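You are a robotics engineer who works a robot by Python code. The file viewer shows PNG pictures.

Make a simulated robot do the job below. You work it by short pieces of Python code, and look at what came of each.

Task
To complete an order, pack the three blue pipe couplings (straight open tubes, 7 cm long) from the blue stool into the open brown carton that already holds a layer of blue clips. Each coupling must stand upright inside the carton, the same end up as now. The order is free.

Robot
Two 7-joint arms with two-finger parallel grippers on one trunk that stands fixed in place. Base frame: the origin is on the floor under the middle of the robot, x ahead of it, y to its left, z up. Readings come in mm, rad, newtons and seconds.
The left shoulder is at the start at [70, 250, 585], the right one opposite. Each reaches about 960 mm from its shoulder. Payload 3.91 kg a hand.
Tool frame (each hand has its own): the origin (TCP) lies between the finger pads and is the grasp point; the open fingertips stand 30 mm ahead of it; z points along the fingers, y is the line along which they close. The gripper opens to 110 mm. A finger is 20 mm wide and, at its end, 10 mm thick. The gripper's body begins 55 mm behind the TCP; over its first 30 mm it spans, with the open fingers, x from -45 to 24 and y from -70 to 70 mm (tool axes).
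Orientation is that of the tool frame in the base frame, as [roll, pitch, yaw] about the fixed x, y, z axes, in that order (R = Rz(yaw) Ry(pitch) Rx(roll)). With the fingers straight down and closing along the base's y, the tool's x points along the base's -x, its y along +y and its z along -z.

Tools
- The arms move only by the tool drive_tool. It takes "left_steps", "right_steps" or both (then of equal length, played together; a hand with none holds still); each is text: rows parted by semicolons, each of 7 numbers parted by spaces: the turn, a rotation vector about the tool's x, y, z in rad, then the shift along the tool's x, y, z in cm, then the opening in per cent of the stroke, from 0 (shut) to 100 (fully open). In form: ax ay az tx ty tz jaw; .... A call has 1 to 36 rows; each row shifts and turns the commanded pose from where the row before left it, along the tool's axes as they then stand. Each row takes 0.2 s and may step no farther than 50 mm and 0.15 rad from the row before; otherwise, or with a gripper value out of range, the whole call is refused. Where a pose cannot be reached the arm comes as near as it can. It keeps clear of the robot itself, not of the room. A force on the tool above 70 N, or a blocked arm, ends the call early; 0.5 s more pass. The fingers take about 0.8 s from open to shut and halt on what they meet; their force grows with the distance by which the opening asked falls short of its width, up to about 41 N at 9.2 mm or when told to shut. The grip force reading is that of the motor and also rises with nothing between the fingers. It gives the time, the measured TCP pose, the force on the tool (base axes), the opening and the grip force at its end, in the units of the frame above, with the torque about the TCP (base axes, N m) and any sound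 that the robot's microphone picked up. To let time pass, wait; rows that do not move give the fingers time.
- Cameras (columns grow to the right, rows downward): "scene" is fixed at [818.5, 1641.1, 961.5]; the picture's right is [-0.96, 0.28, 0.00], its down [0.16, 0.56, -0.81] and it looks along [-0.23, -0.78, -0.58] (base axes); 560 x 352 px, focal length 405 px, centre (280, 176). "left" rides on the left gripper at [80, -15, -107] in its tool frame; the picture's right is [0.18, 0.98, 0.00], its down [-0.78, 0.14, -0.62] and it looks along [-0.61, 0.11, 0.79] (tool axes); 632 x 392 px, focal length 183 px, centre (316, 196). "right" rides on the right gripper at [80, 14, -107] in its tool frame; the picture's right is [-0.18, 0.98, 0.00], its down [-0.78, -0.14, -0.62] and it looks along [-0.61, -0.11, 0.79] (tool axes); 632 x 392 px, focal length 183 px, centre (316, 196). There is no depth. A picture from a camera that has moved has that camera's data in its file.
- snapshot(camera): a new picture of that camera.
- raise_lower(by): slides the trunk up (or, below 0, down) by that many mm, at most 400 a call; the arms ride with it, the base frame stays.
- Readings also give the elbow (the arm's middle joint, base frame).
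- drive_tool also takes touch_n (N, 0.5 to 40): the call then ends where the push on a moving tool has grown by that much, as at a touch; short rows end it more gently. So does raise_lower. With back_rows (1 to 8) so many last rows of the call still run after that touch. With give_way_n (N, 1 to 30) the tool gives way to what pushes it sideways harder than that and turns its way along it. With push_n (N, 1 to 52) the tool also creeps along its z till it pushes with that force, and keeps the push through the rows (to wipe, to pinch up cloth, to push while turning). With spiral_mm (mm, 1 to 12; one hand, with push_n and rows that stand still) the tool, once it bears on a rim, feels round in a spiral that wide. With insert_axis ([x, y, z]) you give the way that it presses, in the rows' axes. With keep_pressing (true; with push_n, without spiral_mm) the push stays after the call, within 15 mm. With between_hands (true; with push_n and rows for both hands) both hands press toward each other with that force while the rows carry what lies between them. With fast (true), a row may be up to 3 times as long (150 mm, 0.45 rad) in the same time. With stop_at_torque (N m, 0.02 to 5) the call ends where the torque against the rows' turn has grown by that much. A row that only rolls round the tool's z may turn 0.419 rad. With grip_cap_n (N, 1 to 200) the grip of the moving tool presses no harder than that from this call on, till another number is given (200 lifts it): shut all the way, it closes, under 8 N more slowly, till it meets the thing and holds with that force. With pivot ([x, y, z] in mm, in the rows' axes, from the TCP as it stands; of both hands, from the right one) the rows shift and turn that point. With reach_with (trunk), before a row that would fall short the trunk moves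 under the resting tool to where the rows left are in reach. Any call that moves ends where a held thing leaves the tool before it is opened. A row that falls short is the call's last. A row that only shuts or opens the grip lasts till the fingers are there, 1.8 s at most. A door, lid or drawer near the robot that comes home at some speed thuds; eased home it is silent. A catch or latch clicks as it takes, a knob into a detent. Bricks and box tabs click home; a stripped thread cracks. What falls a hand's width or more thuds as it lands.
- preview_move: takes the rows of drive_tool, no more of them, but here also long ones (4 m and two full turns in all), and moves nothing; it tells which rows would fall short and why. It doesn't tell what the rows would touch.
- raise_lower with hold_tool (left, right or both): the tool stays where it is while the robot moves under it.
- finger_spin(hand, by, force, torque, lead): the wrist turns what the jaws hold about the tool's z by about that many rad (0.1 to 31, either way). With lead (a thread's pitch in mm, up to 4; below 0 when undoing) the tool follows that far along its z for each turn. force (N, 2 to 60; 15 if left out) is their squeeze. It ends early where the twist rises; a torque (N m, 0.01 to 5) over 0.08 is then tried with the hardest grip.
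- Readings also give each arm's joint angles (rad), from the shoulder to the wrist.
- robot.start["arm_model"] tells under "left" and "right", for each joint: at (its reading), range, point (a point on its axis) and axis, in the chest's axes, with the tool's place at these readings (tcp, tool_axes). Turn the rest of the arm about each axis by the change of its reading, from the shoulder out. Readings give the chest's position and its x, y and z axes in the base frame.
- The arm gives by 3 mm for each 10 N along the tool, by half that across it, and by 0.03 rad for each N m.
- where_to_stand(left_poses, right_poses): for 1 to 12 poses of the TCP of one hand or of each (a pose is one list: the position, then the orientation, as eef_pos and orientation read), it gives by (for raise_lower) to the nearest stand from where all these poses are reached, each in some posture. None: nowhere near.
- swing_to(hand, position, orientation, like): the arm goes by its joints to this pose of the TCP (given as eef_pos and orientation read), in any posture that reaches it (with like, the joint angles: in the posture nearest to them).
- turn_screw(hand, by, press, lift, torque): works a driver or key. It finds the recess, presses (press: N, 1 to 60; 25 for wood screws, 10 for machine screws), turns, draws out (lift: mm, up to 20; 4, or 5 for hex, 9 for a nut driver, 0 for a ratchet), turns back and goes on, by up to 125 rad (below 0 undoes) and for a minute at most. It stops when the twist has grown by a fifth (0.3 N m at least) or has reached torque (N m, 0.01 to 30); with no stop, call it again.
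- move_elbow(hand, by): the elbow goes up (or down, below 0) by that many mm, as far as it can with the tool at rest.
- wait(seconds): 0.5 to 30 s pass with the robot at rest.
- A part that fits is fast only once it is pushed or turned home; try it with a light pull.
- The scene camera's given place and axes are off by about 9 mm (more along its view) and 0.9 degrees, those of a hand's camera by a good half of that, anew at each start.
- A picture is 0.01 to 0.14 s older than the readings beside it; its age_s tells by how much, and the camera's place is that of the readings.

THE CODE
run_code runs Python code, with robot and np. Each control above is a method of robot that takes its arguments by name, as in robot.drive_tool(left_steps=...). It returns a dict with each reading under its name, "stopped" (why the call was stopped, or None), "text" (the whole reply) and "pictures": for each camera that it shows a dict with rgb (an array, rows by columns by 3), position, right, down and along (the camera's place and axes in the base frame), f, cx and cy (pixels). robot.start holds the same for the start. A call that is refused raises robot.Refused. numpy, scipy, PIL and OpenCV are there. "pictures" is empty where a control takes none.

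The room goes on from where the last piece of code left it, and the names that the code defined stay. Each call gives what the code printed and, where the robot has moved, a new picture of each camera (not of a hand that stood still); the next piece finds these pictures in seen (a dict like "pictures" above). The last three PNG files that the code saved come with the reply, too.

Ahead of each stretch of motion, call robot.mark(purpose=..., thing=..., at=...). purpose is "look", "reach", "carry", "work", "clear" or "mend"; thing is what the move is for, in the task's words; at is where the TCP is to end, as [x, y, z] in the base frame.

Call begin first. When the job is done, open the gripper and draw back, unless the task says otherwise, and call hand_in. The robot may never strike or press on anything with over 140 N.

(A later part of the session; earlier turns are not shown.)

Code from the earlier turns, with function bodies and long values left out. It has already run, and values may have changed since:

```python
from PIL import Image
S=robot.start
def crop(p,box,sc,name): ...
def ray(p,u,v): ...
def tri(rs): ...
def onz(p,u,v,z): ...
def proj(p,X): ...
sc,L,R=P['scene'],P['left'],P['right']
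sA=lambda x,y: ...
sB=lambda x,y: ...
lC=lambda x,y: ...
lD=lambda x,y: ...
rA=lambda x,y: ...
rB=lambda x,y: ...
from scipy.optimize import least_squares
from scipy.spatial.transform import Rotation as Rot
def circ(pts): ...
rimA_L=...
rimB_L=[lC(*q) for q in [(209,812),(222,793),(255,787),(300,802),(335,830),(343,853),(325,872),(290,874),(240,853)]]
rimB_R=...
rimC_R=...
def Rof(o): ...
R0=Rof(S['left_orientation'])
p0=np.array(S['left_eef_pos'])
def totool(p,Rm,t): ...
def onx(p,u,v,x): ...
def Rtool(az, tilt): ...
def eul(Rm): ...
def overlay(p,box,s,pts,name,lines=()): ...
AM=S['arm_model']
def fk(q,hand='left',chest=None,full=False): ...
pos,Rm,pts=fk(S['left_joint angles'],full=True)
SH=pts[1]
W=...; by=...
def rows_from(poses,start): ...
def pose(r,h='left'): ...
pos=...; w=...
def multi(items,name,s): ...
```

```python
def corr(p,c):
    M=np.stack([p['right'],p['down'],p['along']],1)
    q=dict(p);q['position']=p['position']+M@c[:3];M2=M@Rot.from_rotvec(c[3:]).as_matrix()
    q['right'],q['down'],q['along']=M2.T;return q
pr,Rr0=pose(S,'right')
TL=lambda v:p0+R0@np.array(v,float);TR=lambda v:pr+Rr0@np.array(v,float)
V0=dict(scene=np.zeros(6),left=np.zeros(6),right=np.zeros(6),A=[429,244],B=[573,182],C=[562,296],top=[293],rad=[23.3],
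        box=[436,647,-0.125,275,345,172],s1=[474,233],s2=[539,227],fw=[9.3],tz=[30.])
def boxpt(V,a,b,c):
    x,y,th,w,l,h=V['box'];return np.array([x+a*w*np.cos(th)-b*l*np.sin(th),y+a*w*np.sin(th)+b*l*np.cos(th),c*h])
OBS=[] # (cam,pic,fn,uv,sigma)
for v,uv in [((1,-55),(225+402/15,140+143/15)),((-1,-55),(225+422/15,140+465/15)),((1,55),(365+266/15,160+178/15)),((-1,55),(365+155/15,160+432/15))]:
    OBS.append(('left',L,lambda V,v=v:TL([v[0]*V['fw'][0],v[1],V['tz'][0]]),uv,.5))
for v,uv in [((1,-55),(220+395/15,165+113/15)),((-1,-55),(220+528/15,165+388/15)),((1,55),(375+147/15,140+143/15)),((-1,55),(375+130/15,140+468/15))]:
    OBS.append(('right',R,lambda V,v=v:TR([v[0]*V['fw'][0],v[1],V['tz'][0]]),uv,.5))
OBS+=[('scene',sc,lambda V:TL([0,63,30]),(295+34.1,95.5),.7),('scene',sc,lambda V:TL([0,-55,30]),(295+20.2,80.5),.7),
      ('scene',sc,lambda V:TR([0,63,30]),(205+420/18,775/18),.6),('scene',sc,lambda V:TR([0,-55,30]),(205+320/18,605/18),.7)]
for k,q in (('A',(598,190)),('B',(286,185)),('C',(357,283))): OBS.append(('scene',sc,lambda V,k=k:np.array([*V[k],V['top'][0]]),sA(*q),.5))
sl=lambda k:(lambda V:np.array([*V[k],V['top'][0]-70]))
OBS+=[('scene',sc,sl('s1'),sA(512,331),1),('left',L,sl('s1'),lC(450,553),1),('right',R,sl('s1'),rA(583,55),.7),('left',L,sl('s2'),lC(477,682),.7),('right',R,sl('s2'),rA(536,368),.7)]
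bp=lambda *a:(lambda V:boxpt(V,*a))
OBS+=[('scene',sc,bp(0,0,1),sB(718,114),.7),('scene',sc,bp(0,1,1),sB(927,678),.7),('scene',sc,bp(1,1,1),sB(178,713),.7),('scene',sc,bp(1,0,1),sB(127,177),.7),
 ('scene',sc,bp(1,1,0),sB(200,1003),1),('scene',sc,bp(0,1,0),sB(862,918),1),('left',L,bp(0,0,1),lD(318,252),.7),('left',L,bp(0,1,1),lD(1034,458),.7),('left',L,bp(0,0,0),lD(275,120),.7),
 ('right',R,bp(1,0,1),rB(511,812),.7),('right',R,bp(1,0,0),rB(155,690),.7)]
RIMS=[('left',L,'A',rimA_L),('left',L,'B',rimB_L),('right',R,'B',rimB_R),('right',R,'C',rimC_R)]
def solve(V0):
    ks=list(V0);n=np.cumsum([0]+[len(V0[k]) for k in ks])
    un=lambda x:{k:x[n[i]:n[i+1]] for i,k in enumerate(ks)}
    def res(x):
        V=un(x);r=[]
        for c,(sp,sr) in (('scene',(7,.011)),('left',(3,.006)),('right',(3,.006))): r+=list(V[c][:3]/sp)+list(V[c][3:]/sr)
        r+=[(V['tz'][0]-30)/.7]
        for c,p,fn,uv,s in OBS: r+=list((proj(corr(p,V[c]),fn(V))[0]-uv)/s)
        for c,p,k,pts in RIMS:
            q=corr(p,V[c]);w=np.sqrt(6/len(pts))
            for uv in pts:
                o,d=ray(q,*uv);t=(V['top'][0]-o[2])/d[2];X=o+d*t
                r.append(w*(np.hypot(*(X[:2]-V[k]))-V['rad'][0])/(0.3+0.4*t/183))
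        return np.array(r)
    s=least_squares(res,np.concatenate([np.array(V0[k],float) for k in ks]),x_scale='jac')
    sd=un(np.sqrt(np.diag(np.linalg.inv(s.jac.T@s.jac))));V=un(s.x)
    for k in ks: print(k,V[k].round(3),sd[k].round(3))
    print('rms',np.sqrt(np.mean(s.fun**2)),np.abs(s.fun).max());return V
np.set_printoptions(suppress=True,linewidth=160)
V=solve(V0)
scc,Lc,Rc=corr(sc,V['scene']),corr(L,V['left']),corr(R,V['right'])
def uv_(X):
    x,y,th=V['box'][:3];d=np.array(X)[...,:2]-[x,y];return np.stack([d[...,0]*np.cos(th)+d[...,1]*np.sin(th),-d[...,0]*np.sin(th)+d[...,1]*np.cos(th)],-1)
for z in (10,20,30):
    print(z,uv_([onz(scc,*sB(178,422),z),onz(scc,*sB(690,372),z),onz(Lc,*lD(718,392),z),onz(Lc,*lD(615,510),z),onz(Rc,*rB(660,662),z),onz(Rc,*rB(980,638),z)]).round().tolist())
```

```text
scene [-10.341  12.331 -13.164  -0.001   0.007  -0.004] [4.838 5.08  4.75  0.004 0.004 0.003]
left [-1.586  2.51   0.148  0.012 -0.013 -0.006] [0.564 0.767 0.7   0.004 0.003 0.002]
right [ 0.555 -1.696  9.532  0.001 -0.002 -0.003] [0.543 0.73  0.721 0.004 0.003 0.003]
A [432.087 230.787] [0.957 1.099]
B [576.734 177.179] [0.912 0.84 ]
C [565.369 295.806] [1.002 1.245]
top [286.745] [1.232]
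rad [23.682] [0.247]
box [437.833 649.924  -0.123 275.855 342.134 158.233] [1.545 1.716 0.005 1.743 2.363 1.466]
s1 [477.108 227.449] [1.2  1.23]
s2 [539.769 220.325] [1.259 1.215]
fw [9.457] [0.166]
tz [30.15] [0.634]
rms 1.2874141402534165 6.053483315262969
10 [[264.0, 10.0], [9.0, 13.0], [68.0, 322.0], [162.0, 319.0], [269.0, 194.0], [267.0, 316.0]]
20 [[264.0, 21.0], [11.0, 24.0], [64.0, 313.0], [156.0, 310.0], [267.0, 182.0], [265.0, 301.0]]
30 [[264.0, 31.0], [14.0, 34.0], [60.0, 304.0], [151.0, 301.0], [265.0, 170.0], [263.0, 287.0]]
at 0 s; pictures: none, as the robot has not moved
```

```python
for i,(c,p,fn,uv,s) in enumerate(OBS): print(i,c,np.round(uv,1),(proj(corr(p,V[c]),fn(V))[0]-uv).round(1))
print(totool(R,Rr0,pr)['position'],totool(Rc,Rr0,pr)['position'],totool(Lc,R0,p0)['position'])
def boxlines(V):
    o=[]
    for t in np.linspace(0,1,12):
        for c in (0,1):
            for e in (0,1): o+=[boxpt(V,t,e,c),boxpt(V,e,t,c),boxpt(V,e,c,t)]
    return np.array(o)
def tube(c,z0,r=23.5,n=20):
    a=np.linspace(0,2*np.pi,n,endpoint=False)
    return np.array([[c[0]+r*np.cos(t),c[1]+r*np.sin(t),z] for t in a for z in (z0,z0-70)])
T=[tube(V[k],V['top'][0]) for k in 'ABC']
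overlay(scc,(200,70,355,315),5,[boxlines(V)]+T,'a.png')
overlay(Lc,(80,40,500,250),3,[boxlines(V)]+T,'b.png')
overlay(Rc,(300,0,632,140),4,[boxlines(V)]+T,'c.png')
```

```text
0 left [251.8 149.5] [0.2 0.1]
1 left [253.1 171. ] [-0.4 -0.8]
2 left [382.7 171.9] [0.5 0. ]
3 left [375.3 188.8] [-0.3  0.8]
4 right [246.3 172.5] [ 0.4 -0.3]
5 right [255.2 190.9] [ 0.2 -0.3]
6 right [384.8 149.5] [-0.2  0.4]
7 right [383.7 171.2] [-0.2  0.3]
8 scene [329.1  95.5] [-0.5 -0.7]
9 scene [315.2  80.5] [ 0.2 -0.1]
10 scene [228.3  43.1] [ 1.2 -0.3]
11 scene [222.8  33.6] [ 1.2 -0. ]
12 scene [274.8  93.8] [-0.3  0.4]
13 scene [235.8  93.1] [-0.2 -0.4]
14 scene [244.6 105.4] [ 0.2 -0.1]
15 scene [264.  111.4] [-0.6 -0.1]
16 left [170.  150.6] [0.1 0.4]
17 right [397.2   9.2] [-0.1 -0.2]
18 left [175.4 176.4] [-0.2  0.2]
19 right [389.3  61.3] [ 0.1 -0.1]
20 scene [307.6 181.3] [-0.4  0.5]
21 scene [337.4 261.9] [-2.2 -3.5]
22 scene [230.4 266.9] [-0.2  4.2]
23 scene [223.1 190.3] [ 0.3 -0.6]
24 scene [233.6 308.3] [0.4 1.2]
25 scene [328.1 296.1] [2.3 0.4]
26 left [368. 157.] [ 2.4 -1. ]
27 left [487.3 191.3] [-1.5  0.3]
28 left [360.8 135. ] [-2.  -1.3]
29 right [553. 116.] [ 1.6 -1.6]
30 right [502.1  98.6] [-2.2  1.9]
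[  79.09103704   14.97469125 -108.12398662] [ 74.53829486  14.72243482 -99.56491782] [  76.78720832  -13.40175918 -106.96534532]
at 0 s; pictures: a.png, b.png, c.png
```

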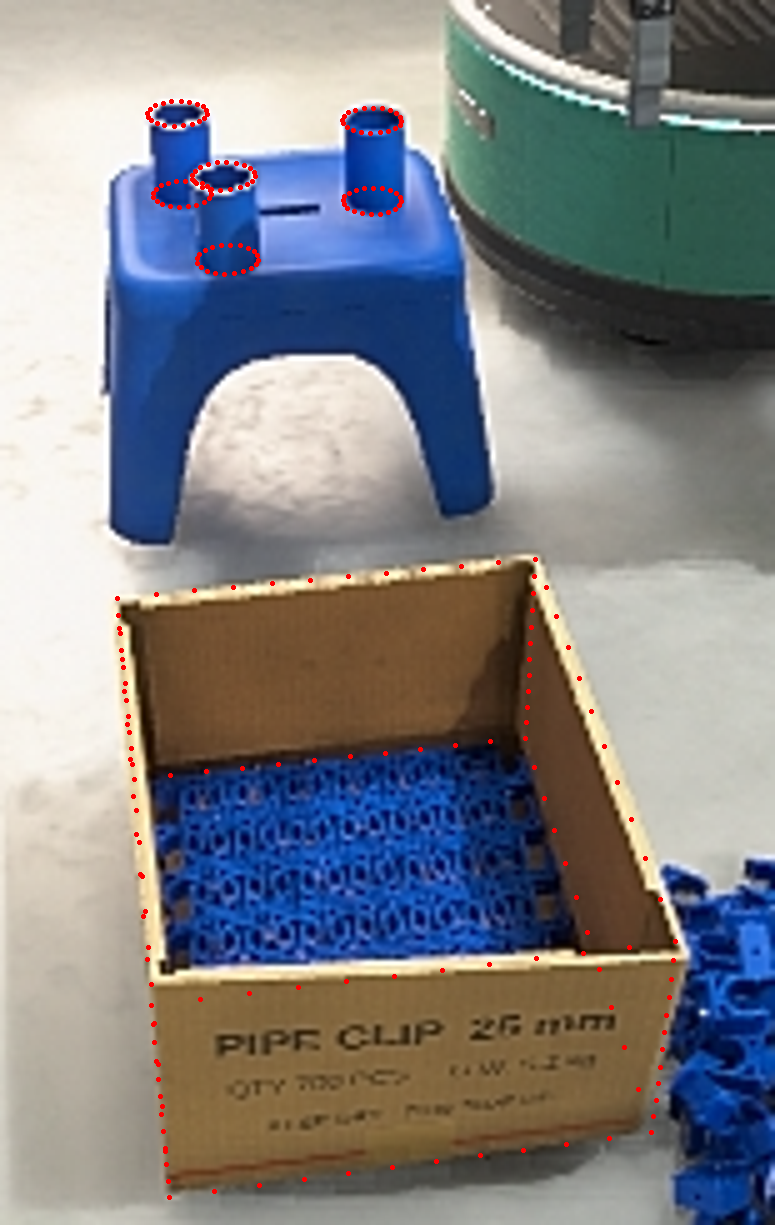

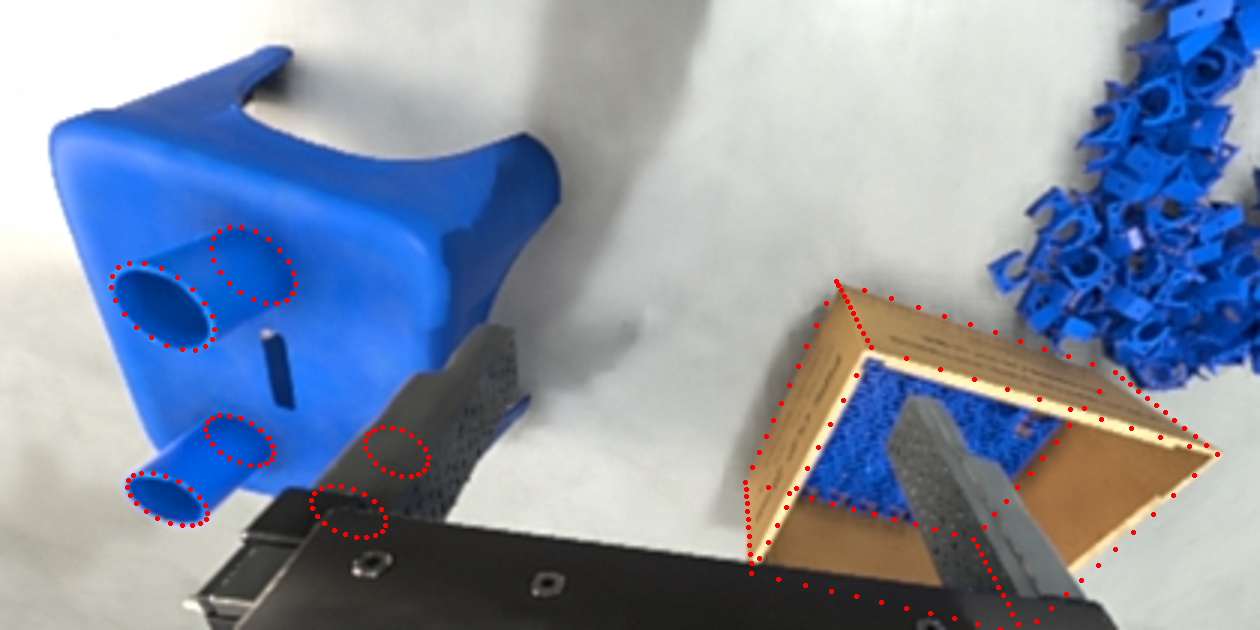

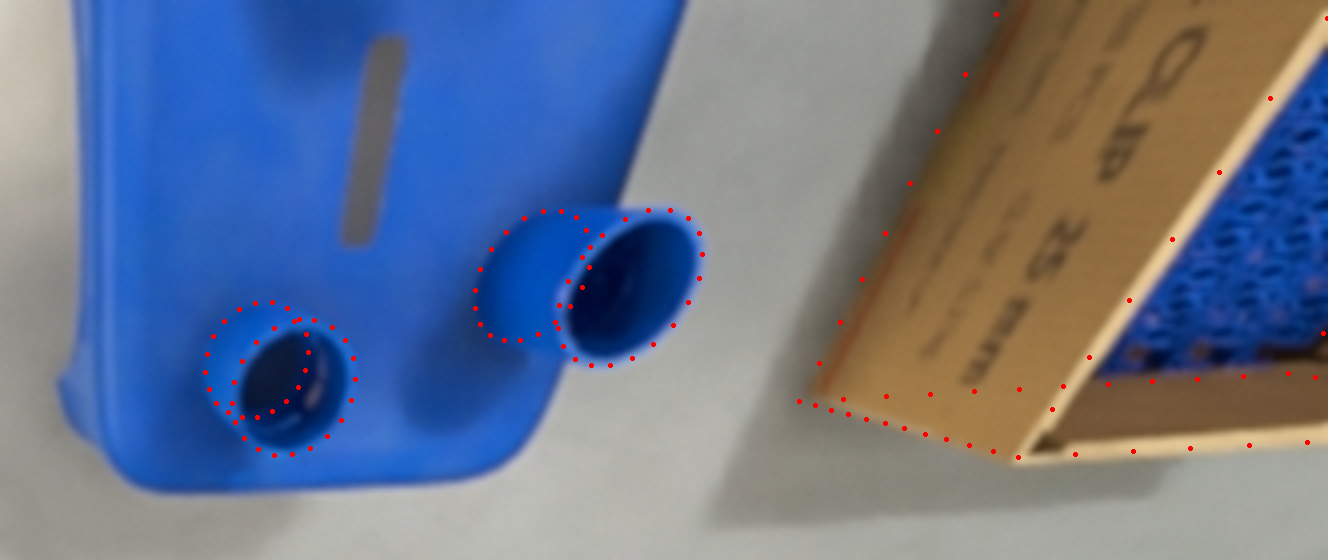

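```python
Vb=dict(V)
OBS=OBS[:20]
fp=lambda k:(lambda V:np.array(V[k]));fz=lambda k:(lambda V:np.array([*V[k],0]))
OBS+=[('scene',sc,fp('t00'),sB(718,114),.7),('scene',sc,fp('t01'),sB(927,678),.7),('scene',sc,fp('t10'),sB(127,177),.7),
 ('left',L,fp('t00'),lD(318,252),.7),('left',L,fp('t01'),lD(1034,458),.7),('right',R,fp('t10'),rB(511,812),.7)]
V0={k:v for k,v in V.items() if k!='box'};V0.update(t00=[436,647,170],t01=[476,994,170],t10=[709,613,170])
V=solve(V0)
scc,Lc,Rc=corr(sc,V['scene']),corr(L,V['left']),corr(R,V['right'])
print('t11',onz(scc,*sB(178,713),163))
print('bottoms 11,01,00,10',onz(scc,*sB(200,1003),0),onz(scc,*sB(862,918),0),onz(Lc,*lD(275,120),0),onz(Rc,*rB(155,690),0))
for z in (10,20,30):
    print(z,np.array([onz(scc,*sB(178,422),z),onz(scc,*sB(690,372),z),onz(Lc,*lD(718,392),z),onz(Lc,*lD(615,510),z),onz(Rc,*rB(660,662),z),onz(Rc,*rB(980,638),z)]).round().tolist())
```

```text
scene [-1.708 -2.89  -0.006 -0.009 -0.001  0.008] [5.185 5.438 5.583 0.004 0.004 0.004]
left [-2.597  1.296 -1.12   0.001 -0.008 -0.002] [0.607 0.813 0.737 0.004 0.003 0.003]
right [-0.261 -0.854  9.136  0.004  0.002  0.001] [0.866 0.781 0.736 0.004 0.005 0.003]
A [432.431 233.505] [0.983 1.237]
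B [576.699 178.603] [0.995 1.015]
C [565.392 297.266] [1.102 1.463]
top [288.237] [1.437]
rad [23.657] [0.247]
s1 [477.205 229.592] [1.307 1.391]
s2 [540.02  222.482] [1.357 1.382]
fw [9.479] [0.167]
tz [29.418] [0.648]
t00 [441.567 646.519 164.519] [1.933 2.015 2.821]
t01 [481.348 995.722 163.805] [2.337 3.17  2.724]
t10 [713.483 613.898 164.24 ] [2.179 3.395 2.792]
rms 0.540318935173947 3.0453013581715234
t11 [749.9 931.6 163. ]
bottoms 11,01,00,10 [755.3 937.6   0. ] [488.1 975.4   0. ] [445.8 661.6   0. ] [708.3 626.6   0. ]
10 [[702.0, 615.0, 10.0], [451.0, 653.0, 10.0], [552.0, 970.0, 10.0], [646.0, 956.0, 10.0], [731.0, 819.0, 10.0], [744.0, 942.0, 10.0]]
20 [[703.0, 626.0, 20.0], [455.0, 664.0, 20.0], [547.0, 962.0, 20.0], [640.0, 948.0, 20.0], [727.0, 807.0, 20.0], [740.0, 928.0, 20.0]]
30 [[704.0, 636.0, 30.0], [459.0, 674.0, 30.0], [542.0, 953.0, 30.0], [633.0, 940.0, 30.0], [723.0, 795.0, 30.0], [736.0, 914.0, 30.0]]
at 0 s; pictures: none, as the robot has not moved
```

```python
from scipy.optimize import minimize
CI=np.array([456.,665.]);TH=-0.125;U=np.array([np.cos(TH),np.sin(TH)]);Vv=np.array([-np.sin(TH),np.cos(TH)]);WI,LI,RIM=252,300,168
def bx(x,y,z,n=4): return np.array([[a,b,c] for a in np.linspace(*x,2) for b in np.linspace(*y,3) for c in np.linspace(*z,n)])
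def gpts(w=68):
    a=np.linspace(0,2*np.pi,16,endpoint=False)
    return np.vstack([bx((-10,10),(w/2,w/2+10),(0,30)),bx((-10,10),(-w/2-10,-w/2),(0,30)),bx((-12,12),(w/2,w/2+16),(-55,5),6),bx((-12,12),(-w/2-16,-w/2),(-55,5),6),
      bx((-24,24),(-70,70),(-100,-55)),bx((-45,-24),(-35,35),(-100,-55)),bx((68,112),(-35,5),(-152,-105)),
      [[r*np.cos(t),r*np.sin(t),z] for t in a for r,z in((36,-105),(38,-135),(50,-160),(55,-190))]])
G=gpts()
def wallclear(X):
    u=(X[:,:2]-CI)@U;v=(X[:,:2]-CI)@Vv
    d=np.minimum(np.minimum(u,WI-u),np.minimum(v,LI-v));h=X[:,2]-RIM
    d=np.where(d<-25,-25-d,d) if False else d
    return np.where(h>0,np.hypot(np.maximum(d,0),h),d)
def tubeclear(X,c,top):
    d=np.hypot(*(X[:,:2]-c).T)-24;h=X[:,2]-top
    return np.where(h>0,np.hypot(np.maximum(d,0),h),d)
ZP=76
def opt(az,t,wc=22,tc=14):
    Rm=Rtool(az,t);Gw=G@Rm.T;best=None;rng=np.random.default_rng(0)
    def cons(x):
        c=x[:6].reshape(3,2);o=[]
        for i in range(3):
            p=np.array([*c[i],ZP]);X=Gw+p
            o+=[wallclear(X).min()-wc,wallclear(p[None])[0]-24-wc,x[6]-np.linalg.norm(p-190*Rm[:,2]-SH)]
            for j in range(i): o+=[tubeclear(X,c[j],90).min()-tc,np.linalg.norm(c[i]-c[j])-48-tc]
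        return np.array(o)
    for k in range(12):
        c=CI+rng.uniform(80,170,(3,1))*U+rng.uniform(80,200,(3,1))*Vv
        r=minimize(lambda x:x[6],[*c.ravel(),800],constraints=dict(type='ineq',fun=cons),method='SLSQP',options=dict(maxiter=150))
        if cons(r.x).min()>-.5 and(best is None or r.x[6]<best[6]):best=r.x
    return best
for az,t in [(173,0),(173,-10),(263,0),(227,-15),(83,0),(83,10),(83,20),(83,30),(65,15),(65,25),(45,15),(45,25),(-7,0),(-7,15),(-7,25),(130,0)]:
    b=opt(az,t)
    if b is not None:
        c=b[:6].reshape(3,2);print(az,t,round(b[6]),np.stack([(c-CI)@U,(c-CI)@Vv],1).round().tolist())
```

```text
173 0 849 [[130.0, 178.0], [180.0, 137.0], [130.0, 92.0]]
263 0 863 [[92.0, 222.0], [159.0, 176.0], [92.0, 130.0]]
83 0 817 [[92.0, 67.0], [155.0, 115.0], [92.0, 163.0]]
83 10 808 [[156.0, 132.0], [92.0, 84.0], [92.0, 182.0]]
83 20 803 [[92.0, 203.0], [92.0, 99.0], [157.0, 152.0]]
83 30 814 [[92.0, 240.0], [159.0, 187.0], [140.0, 128.0]]
65 15 812 [[104.0, 202.0], [161.0, 139.0], [104.0, 99.0]]
65 25 807 [[108.0, 112.0], [108.0, 222.0], [164.0, 155.0]]
45 15 802 [[107.0, 104.0], [169.0, 125.0], [107.0, 188.0]]
45 25 800 [[117.0, 115.0], [117.0, 211.0], [176.0, 144.0]]
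-7 0 817 [[67.0, 92.0], [120.0, 141.0], [67.0, 178.0]]
-7 15 800 [[91.0, 169.0], [197.0, 92.0], [135.0, 92.0]]
-7 25 806 [[108.0, 179.0], [179.0, 133.0], [109.0, 92.0]]
at 0 s; pictures: none, as the robot has not moved
```

```python
Lt=totool(Lc,R0,p0);print(Lt['position'])
for q in [(190,210),(447,241),(143,240),(175,204)]: print(q,onz(Lt,*q,-55),onx(Lt,*q,20),onx(Lt,*q,10))
for q in [(158,255),(472,283),(160,260),(85,365),(525,360)]: print(q,onx(Lt,*q,20),onx(Lt,*q,24))
for q in [(402,192),(412,194),(228,163),(219,164),(393,174),(440,238)]: print(q,onx(Lt,*q,10))
overlay(scc,(295,0,375,105),10,[np.array([[x,y,z] for x in(-24,24) for y in(-55,55) for z in(-55,-75,-97)])@R0.T+p0,Lc['position']],'b.png')
crop(L,(70,130,560,392),3,'a.png')
def gpts(w=60):
    a=np.linspace(0,2*np.pi,16,endpoint=False)
    return np.vstack([bx((-10,10),(w/2,w/2+10),(0,30)),bx((-10,10),(-w/2-10,-w/2),(0,30)),bx((-10,10),(w/2,w/2+15),(-55,5),6),bx((-10,10),(-w/2-15,-w/2),(-55,5),6),[[0,w/2+15,0],[0,-w/2-15,0]],
      bx((-24,24),(-60,60),(-100,-55)),bx((-45,-24),(-35,35),(-100,-55)),bx((68,112),(-35,5),(-152,-107)),
      [[r*np.cos(t),r*np.sin(t),z] for t in a for r,z in((33,-105),(38,-135),(50,-160),(55,-190))]])
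G=gpts();ZP=84;RIM=165;SH=np.array([70.,251,566])
for az,t in [(263,0),(250,0),(275,0),(173,0),(218,0),(83,0),(83,15),(38,25),(-7,15)]:
    b=opt(az,t,16,8)
    if b is not None:
        c=b[:6].reshape(3,2);print(az,t,round(b[6]),np.stack([(c-CI)@U,(c-CI)@Vv],1).round().tolist(),c.round().tolist())
```

```text
[  78.31679841  -14.70695717 -107.21441459]
(190, 210) [ 22.4 -54.8 -55. ] [ 20.  -56.5 -52.8] [ 10.  -63.7 -43.5]
(447, 241) [ 23.5  54.1 -55. ] [ 20.   58.5 -51.6] [ 10.   71.  -42.1]
(143, 240) [ -1.  -80.3 -55. ] [ 20.  -63.  -68.8] [ 10.  -71.2 -62.2]
(175, 204) [ 24.6 -59.7 -55. ] [ 20.  -63.5 -50.6] [ 10.  -71.9 -40.8]
(158, 255) [ 20.  -55.3 -73.6] [ 24.  -52.5 -75.9]
(472, 283) [ 20.   56.7 -71.9] [ 24.   51.8 -74.3]
(160, 260) [ 20.  -53.7 -75.2] [ 24.  -51.  -77.4]
(85, 365) [ 20.  -52.8 -99.3] [ 24.  -50.2 -99.9]
(525, 360) [ 20.   57.1 -94.4] [ 24.   52.2 -95.3]
(402, 192) [10.  61.   0.9]
(412, 194) [10.  68.7  0.3]
(228, 163) [ 10.  -63.8   3.5]
(219, 164) [ 10.  -68.5   0.5]
(393, 174) [10.  62.9 26.9]
(440, 238) [ 10.   67.7 -40.5]
263 0 754 [[79.0, 101.0], [153.0, 40.0], [76.0, 45.0]] [[547.0, 756.0], [613.0, 686.0], [537.0, 700.0]]
250 0 765 [[80.0, 117.0], [80.0, 61.0], [157.0, 53.0]] [[550.0, 771.0], [543.0, 715.0], [618.0, 698.0]]
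275 0 765 [[80.0, 116.0], [157.0, 52.0], [80.0, 60.0]] [[550.0, 770.0], [618.0, 697.0], [543.0, 715.0]]
173 0 763 [[128.0, 76.0], [40.0, 76.0], [84.0, 111.0]] [[592.0, 725.0], [505.0, 735.0], [553.0, 764.0]]
218 0 776 [[75.0, 75.0], [79.0, 131.0], [147.0, 75.0]] [[540.0, 730.0], [551.0, 785.0], [611.0, 721.0]]
83 0 768 [[78.0, 122.0], [76.0, 66.0], [153.0, 61.0]] [[548.0, 776.0], [540.0, 721.0], [615.0, 707.0]]
83 15 754 [[76.0, 90.0], [153.0, 85.0], [76.0, 149.0]] [[543.0, 745.0], [618.0, 730.0], [550.0, 803.0]]
38 25 748 [[104.0, 104.0], [169.0, 108.0], [111.0, 159.0]] [[572.0, 755.0], [637.0, 751.0], [586.0, 809.0]]
-7 15 763 [[85.0, 76.0], [129.0, 111.0], [173.0, 76.0]] [[550.0, 730.0], [598.0, 759.0], [637.0, 719.0]]
at 0 s; pictures: b.png, a.png
```

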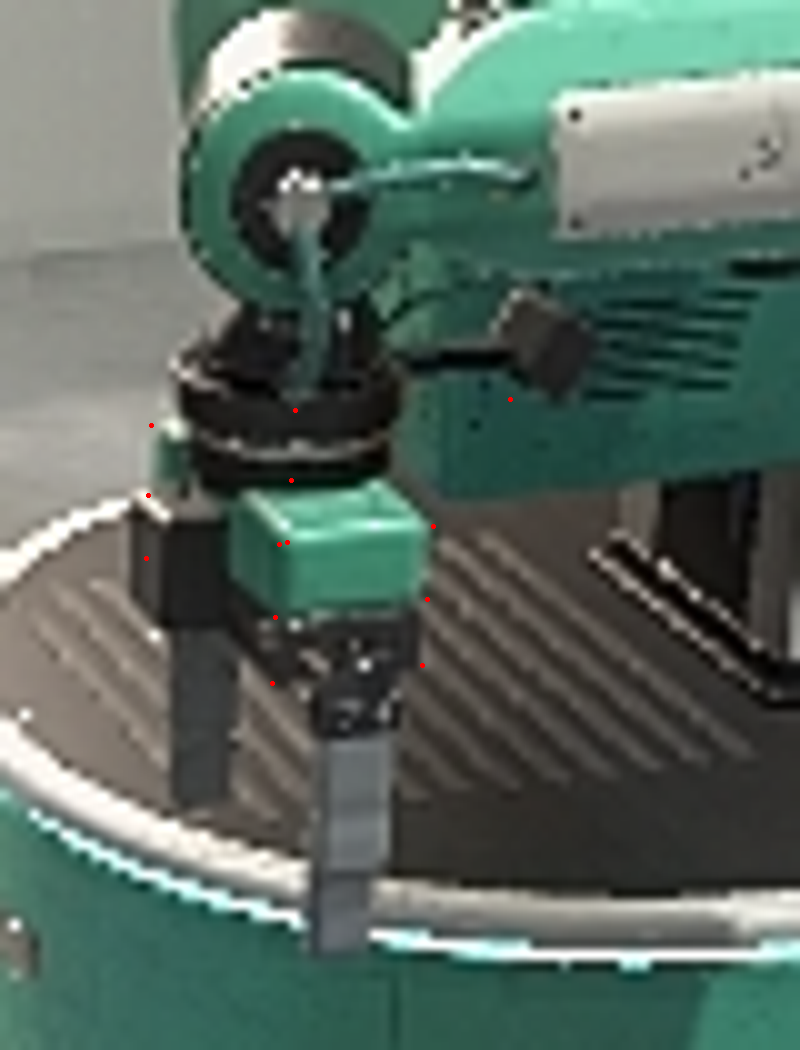

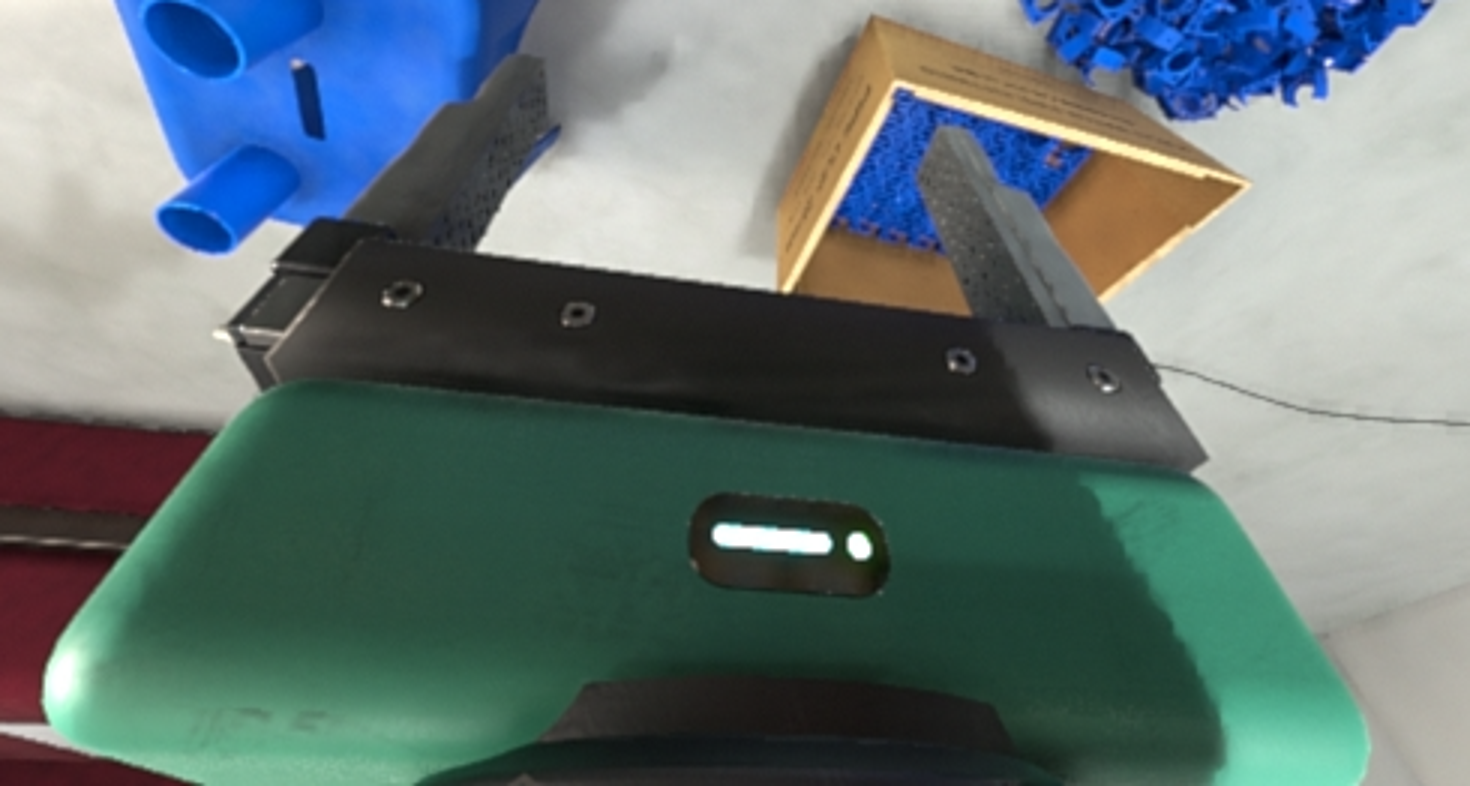

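```python
from scipy.spatial.transform import Slerp
from math import comb
def bez(ctrl,R_a,R_b,j_a,j_b,n=None,step=44,rspan=(0,1),jspan=(0,1)):
    c=np.array(ctrl,float);m=len(c)-1;t=np.linspace(0,1,600)
    X=sum(comb(m,i)*(t**i*(1-t)**(m-i))[:,None]*c[i] for i in range(m+1))
    s=np.r_[0,np.cumsum(np.linalg.norm(np.diff(X,axis=0),axis=1))]
    def wts(n): return np.array([min(1,(i+1)/2.6,(n-i)/2.6) for i in range(n)])
    if n is None:
        n=2
        while s[-1]*wts(n).max()/wts(n).sum()>step:n+=1
    f=np.cumsum(wts(n))/wts(n).sum();sl=Slerp([0,1],Rot.from_matrix([R_a,R_b]));o=[]
    for a in f:
        p=np.array([np.interp(a*s[-1],s,X[:,k]) for k in range(3)])
        b=np.clip((a-rspan[0])/(rspan[1]-rspan[0]),0,1);g=np.clip((a-jspan[0])/(jspan[1]-jspan[0]),0,1)
        o.append((p,sl(b).as_matrix(),j_a+(j_b-j_a)*g))
    return o
def show(r):
    print({k:r[k] for k in ('stopped','clock','left_eef_pos','left_orientation','left_force','left_opening','left_finger_force','left_joint angles','chest position','right_eef_pos')})
C=V['C'];pre=np.array([*C,345])
robot.mark(purpose='reach',thing='first blue pipe coupling',at=[float(C[0]),float(C[1]),282.])
r=robot.raise_lower(by=-20);print(r['text'])
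pl,Rl=pose(r);prr,Rrr=pose(r,'right')
pL=bez([pl,[520,345,430],[*C,410],pre],Rl,Rtool(220,0),100,75,rspan=(0,.9))
pR=bez([prr,[540,-90,prr[2]]],Rrr,Rrr,100,100,n=len(pL))
a=dict(left_steps=rows_from(pL,(pl,Rl)),right_steps=rows_from(pR,(prr,Rrr)))
w=robot.preview_move(**a);print(len(pL),w['text'])
if 'every row is in reach' in w['text']:
    r=robot.drive_tool(**a);show(r);print(pre,eul(Rtool(220,0)))
```

```text
clock: 0.8
left_eef_pos: [352.5, 509.2, 433.6]
left_orientation: [-3.141, -0.002, 3.141]
left_force: [0.1, -0.1, 0.1]
left_wrist_torque: [0.0, -0.01, 0.0]
left_opening: 110.0
left_finger_force: 0.0
left_joint angles: [0.726, 1.901, -0.716, 2.196, 1.792, -1.457, 0.393]
left_elbow: [2.2, 631.3, 665.7]
right_eef_pos: [584.4, 87.7, 484.1]
right_orientation: [-3.14, 0.0, -3.141]
right_force: [-0.4, -0.2, -0.5]
right_wrist_torque: [-0.01, -0.02, -0.02]
right_opening: 110.2
right_finger_force: 0.0
right_joint angles: [1.742, 0.082, -1.51, 1.368, -1.419, 1.677, -1.841]
right_elbow: [464.8, -263.0, 633.7]
trunk travel left (down, up): [0.0, 940.0]
chest position: [-0.1, 1.8, 565.1]
chest axes: [[1.0, 0.0, -0.0031], [0.0, 1.0, -0.0021], [0.0031, 0.0021, 1.0]]
10 every row is in reach
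{'stopped': None, 'clock': 3.9, 'left_eef_pos': [566.1, 299.0, 345.0], 'left_orientation': [-3.141, -0.001, -2.446], 'left_force': [-0.4, 1.1, -0.6], 'left_opening': 83.0, 'left_finger_force': 0.1, 'left_joint angles': [1.176, 0.927, -1.124, 1.845, 1.374, -1.749, 1.545], 'chest position': [2.8, 0.4, 566.0], 'right_eef_pos': [536.9, -91.4, 485.9]}
[565.3920168  297.26616402 345.        ] [-3.1416, 0.0, -2.4435]
at 4 s; pictures: scene, right, left
```

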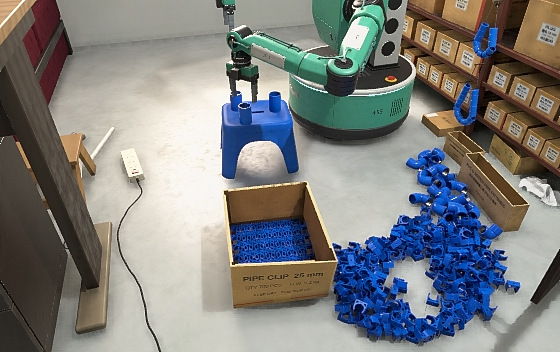

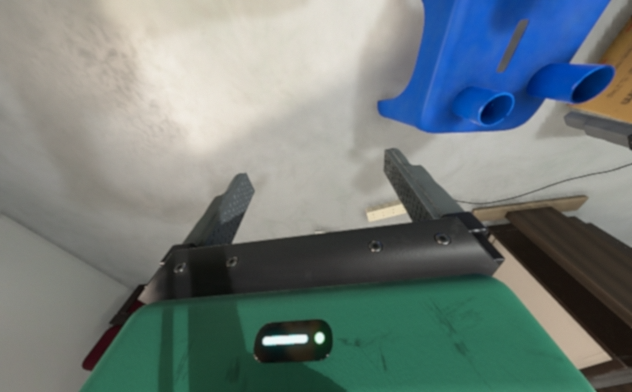

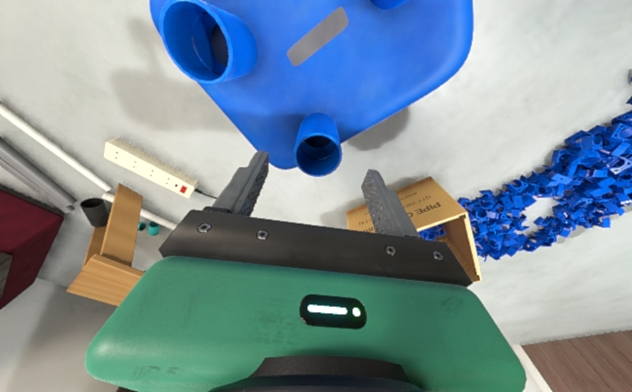

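```python
L1,R1=seen['left'],seen['right'];r1=r
T=[tube(V[k],V['top'][0]) for k in 'ABC']
overlay(corr(L1,V['left']),(270,95,370,195),10,T,'a.png')
overlay(corr(L1,V['left']),(150,0,360,100),6,T,'b.png')
overlay(corr(R1,V['right']),(440,10,632,150),6,T,'c.png')
print(totool(L1,*pose(r)[::-1])['position'])
```

```text
[  78.64612913  -15.65565345 -107.71214828]
at 4 s; pictures: a.png, b.png, c.png
```

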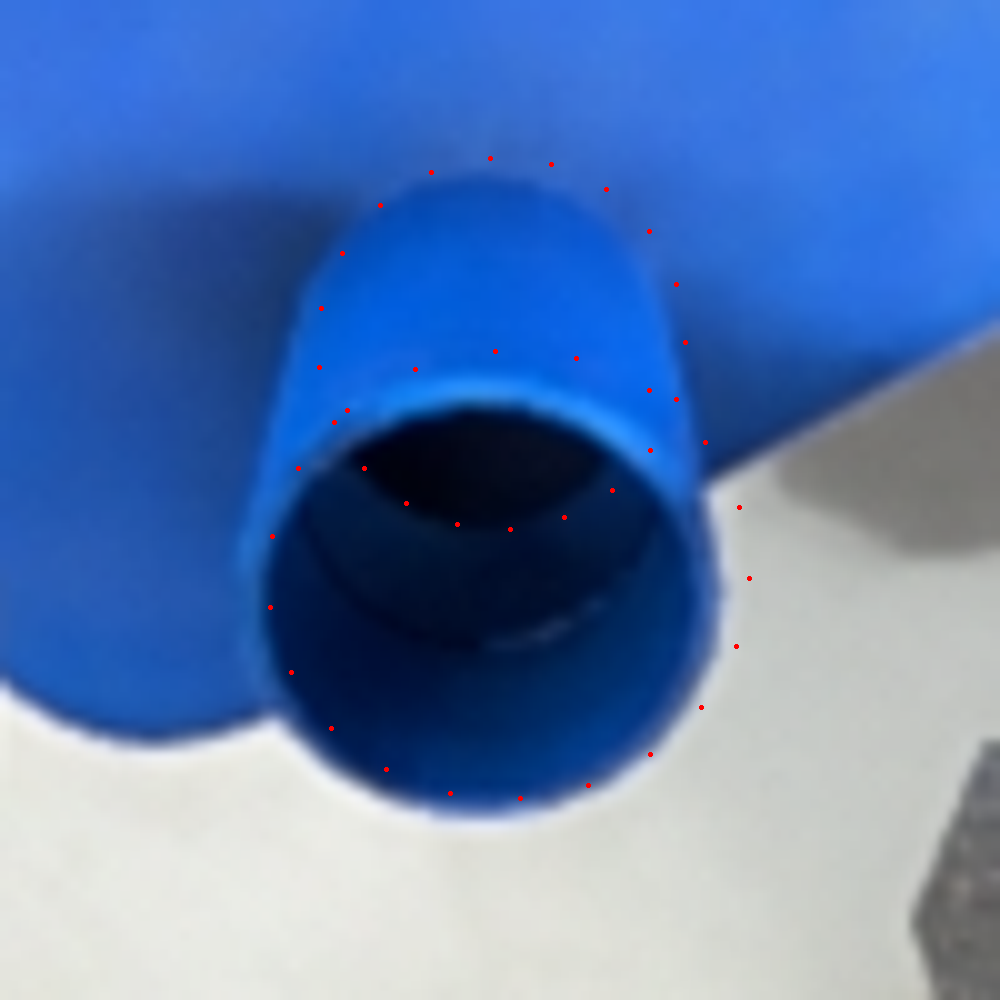

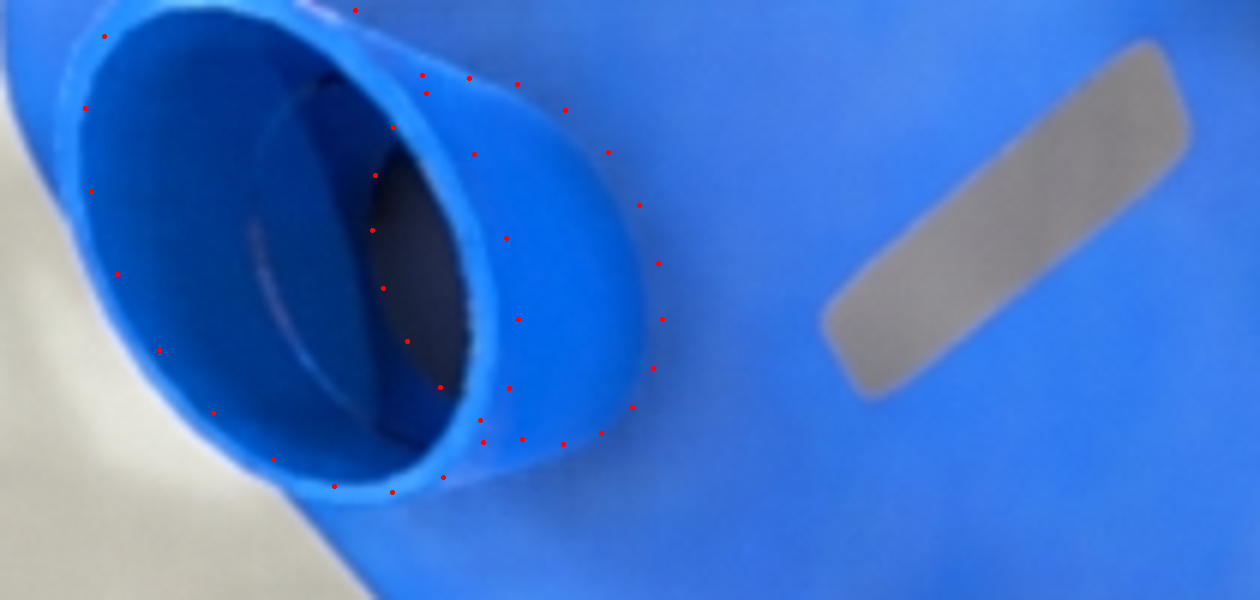

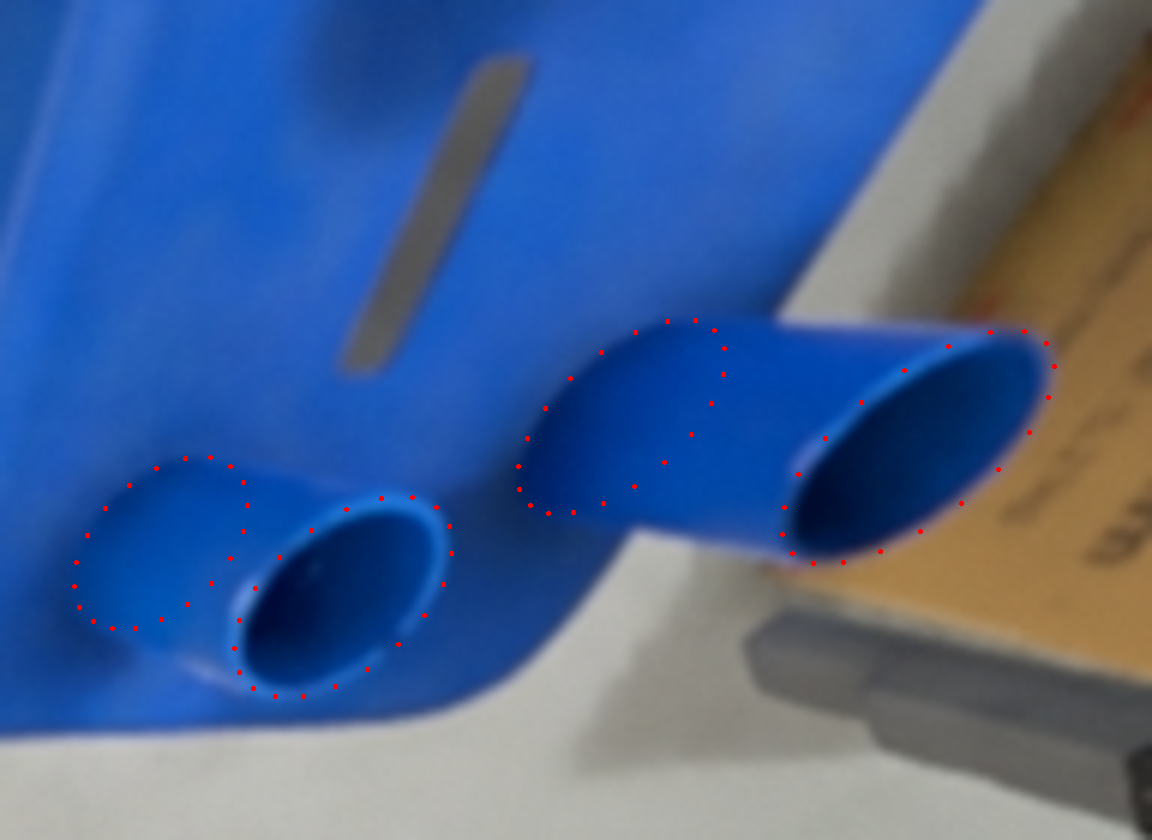

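```python
def camat(p,Rm):
    q=dict(Lt);q['position']=p+Rm@Lt['position']
    for k in('right','down','along'):q[k]=Rm@Lt[k]
    return q
def lcam(r,pic):
    q=camat(*pose(r));q['rgb']=pic['rgb'];return q
f=lambda x,y:(270+x/10,95+y/10)
rimC=[f(*q) for q in [(238,590),(270,480),(360,402),(480,376),(600,402),(690,485),(723,600),(690,712),(600,792),(480,820),(360,793),(278,718)]]
botC=[f(*q) for q in [(310,285),(370,212),(480,173),(590,205),(645,270)]]
f=lambda x,y:(150+x/6,y/6)
rimB=[f(*q) for q in [(55,150),(75,55),(130,5),(300,8),(400,95),(470,205),(498,330),(475,435),(420,490),(350,503),(280,483),(170,398),(90,270)]]
q=lcam(r1,L1)
for z in (284,288,292):
    print(z,circ([onz(q,*a,z) for a in rimC])[0],circ([onz(q,*a,z-70) for a in botC])[0],circ([onz(q,*a,z) for a in rimB])[0])
```

```text
284 [567.2 300.4  24.2] [566.7 300.3  24.4] [577.8 179.1  23.8]
288 [565.9 298.9  23.6] [565.8 299.2  23.9] [576.3 180.5  23.3]
292 [564.7 297.4  23. ] [565.  298.2  23.5] [574.8 181.9  22.7]
at 4 s; pictures: none, as the robot has not moved
```

```python
def go(path,start,**k):
    return robot.drive_tool(left_steps=rows_from(path,start),**k)
st=pose(r);Rg=Rtool(220,0)
g=np.array([565.9,298.9,282.])
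path=bez([st[0],g],st[1],Rg,75,66,n=4)
path+=[(g,Rg,66),(g,Rg,0)]
r=go(path,st,grip_cap_n=20);show(r)
```

```text
{'stopped': None, 'clock': 6.9, 'left_eef_pos': [565.7, 299.1, 284.3], 'left_orientation': [-3.141, -0.001, -2.446], 'left_force': [0.0, 0.9, 0.3], 'left_opening': 46.0, 'left_finger_force': 19.7, 'left_joint angles': [1.08, 0.92, -1.157, 1.822, 1.288, -1.649, 1.525], 'chest position': [2.8, 0.4, 566.1], 'right_eef_pos': [536.6, -91.4, 486.4]}
at 7 s; pictures: scene, left
```

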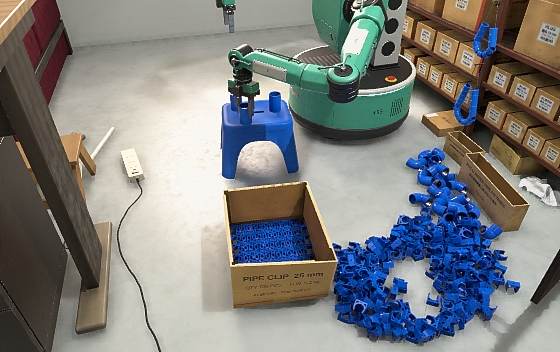

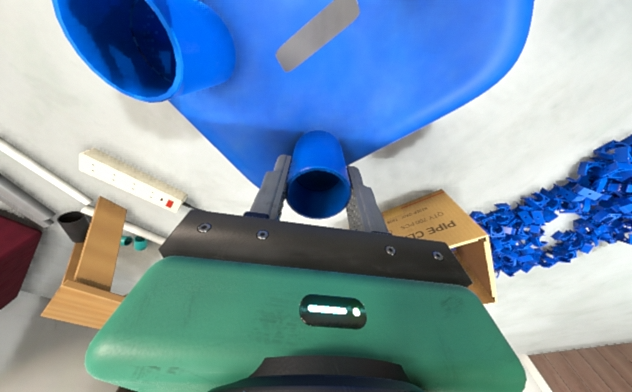

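```python
L2=seen['left'];r2=r
Rp=Rtool(263,0)
robot.mark(purpose='carry',thing='first blue pipe coupling',at=[547.,756.,85.])
st=pose(r);ov=np.array([547,756,260.])
path=bez([st[0],st[0]+[0,0,110],[555,560,370],ov+[0,0,90],ov],st[1],Rp,0,0,rspan=(.08,.9))
w=robot.preview_move(left_steps=rows_from(path+[((547,756,75),Rp,0)],st));print(len(path),w['text'])
if 'every row is in reach' in w['text']:
    r=go(path,st);show(r)
```

```text
14 every row is in reach
{'stopped': None, 'clock': 10.7, 'left_eef_pos': [542.8, 754.1, 262.2], 'left_orientation': [-3.139, 0.002, -1.687], 'left_force': [0.5, 0.7, -0.6], 'left_opening': 46.0, 'left_finger_force': 20.1, 'left_joint angles': [1.018, 1.248, -1.056, 0.979, 1.438, -1.459, 1.147], 'chest position': [3.1, 0.5, 564.6], 'right_eef_pos': [536.6, -91.3, 486.4]}
at 11 s; pictures: scene, left
```

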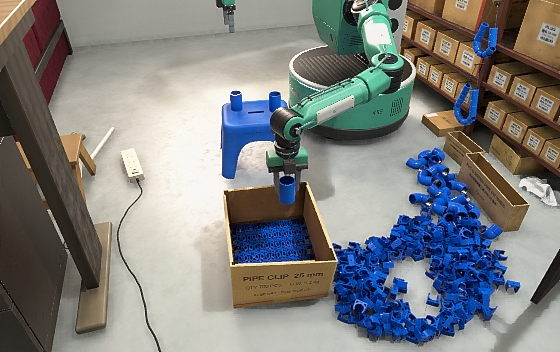

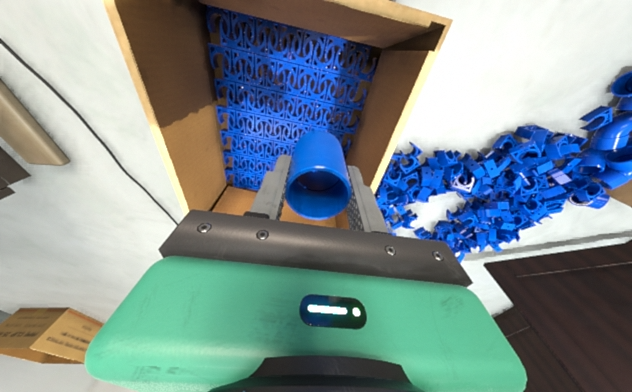

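```python
L3=seen['left'];r3=r;q3=lcam(r3,L3)
print(totool(L3,*pose(r)[::-1])['position'],fk(r['left_joint angles'],chest=r)[0])
crop(L3,(190,0,470,220),5,'a.png')
tg=[(547,756),(613,686),(537,700)]
wl=np.array([[*(CI+U*a),z] for a in np.linspace(0,252,12) for z in(20,164)]+[[*(CI+Vv*a),z] for a in np.linspace(0,300,12) for z in(20,164)])
overlay(q3,(190,0,470,220),5,[wl]+[tube(c,90)[1::2] for c in tg],'b.png')
crop(seen['scene'],(215,100,345,290),6,'c.png')
```

```text
[  78.25905995  -16.28436363 -107.2148732 ] [544.12051281 753.56633773 266.58995434]
at 11 s; pictures: a.png, b.png, c.png
```

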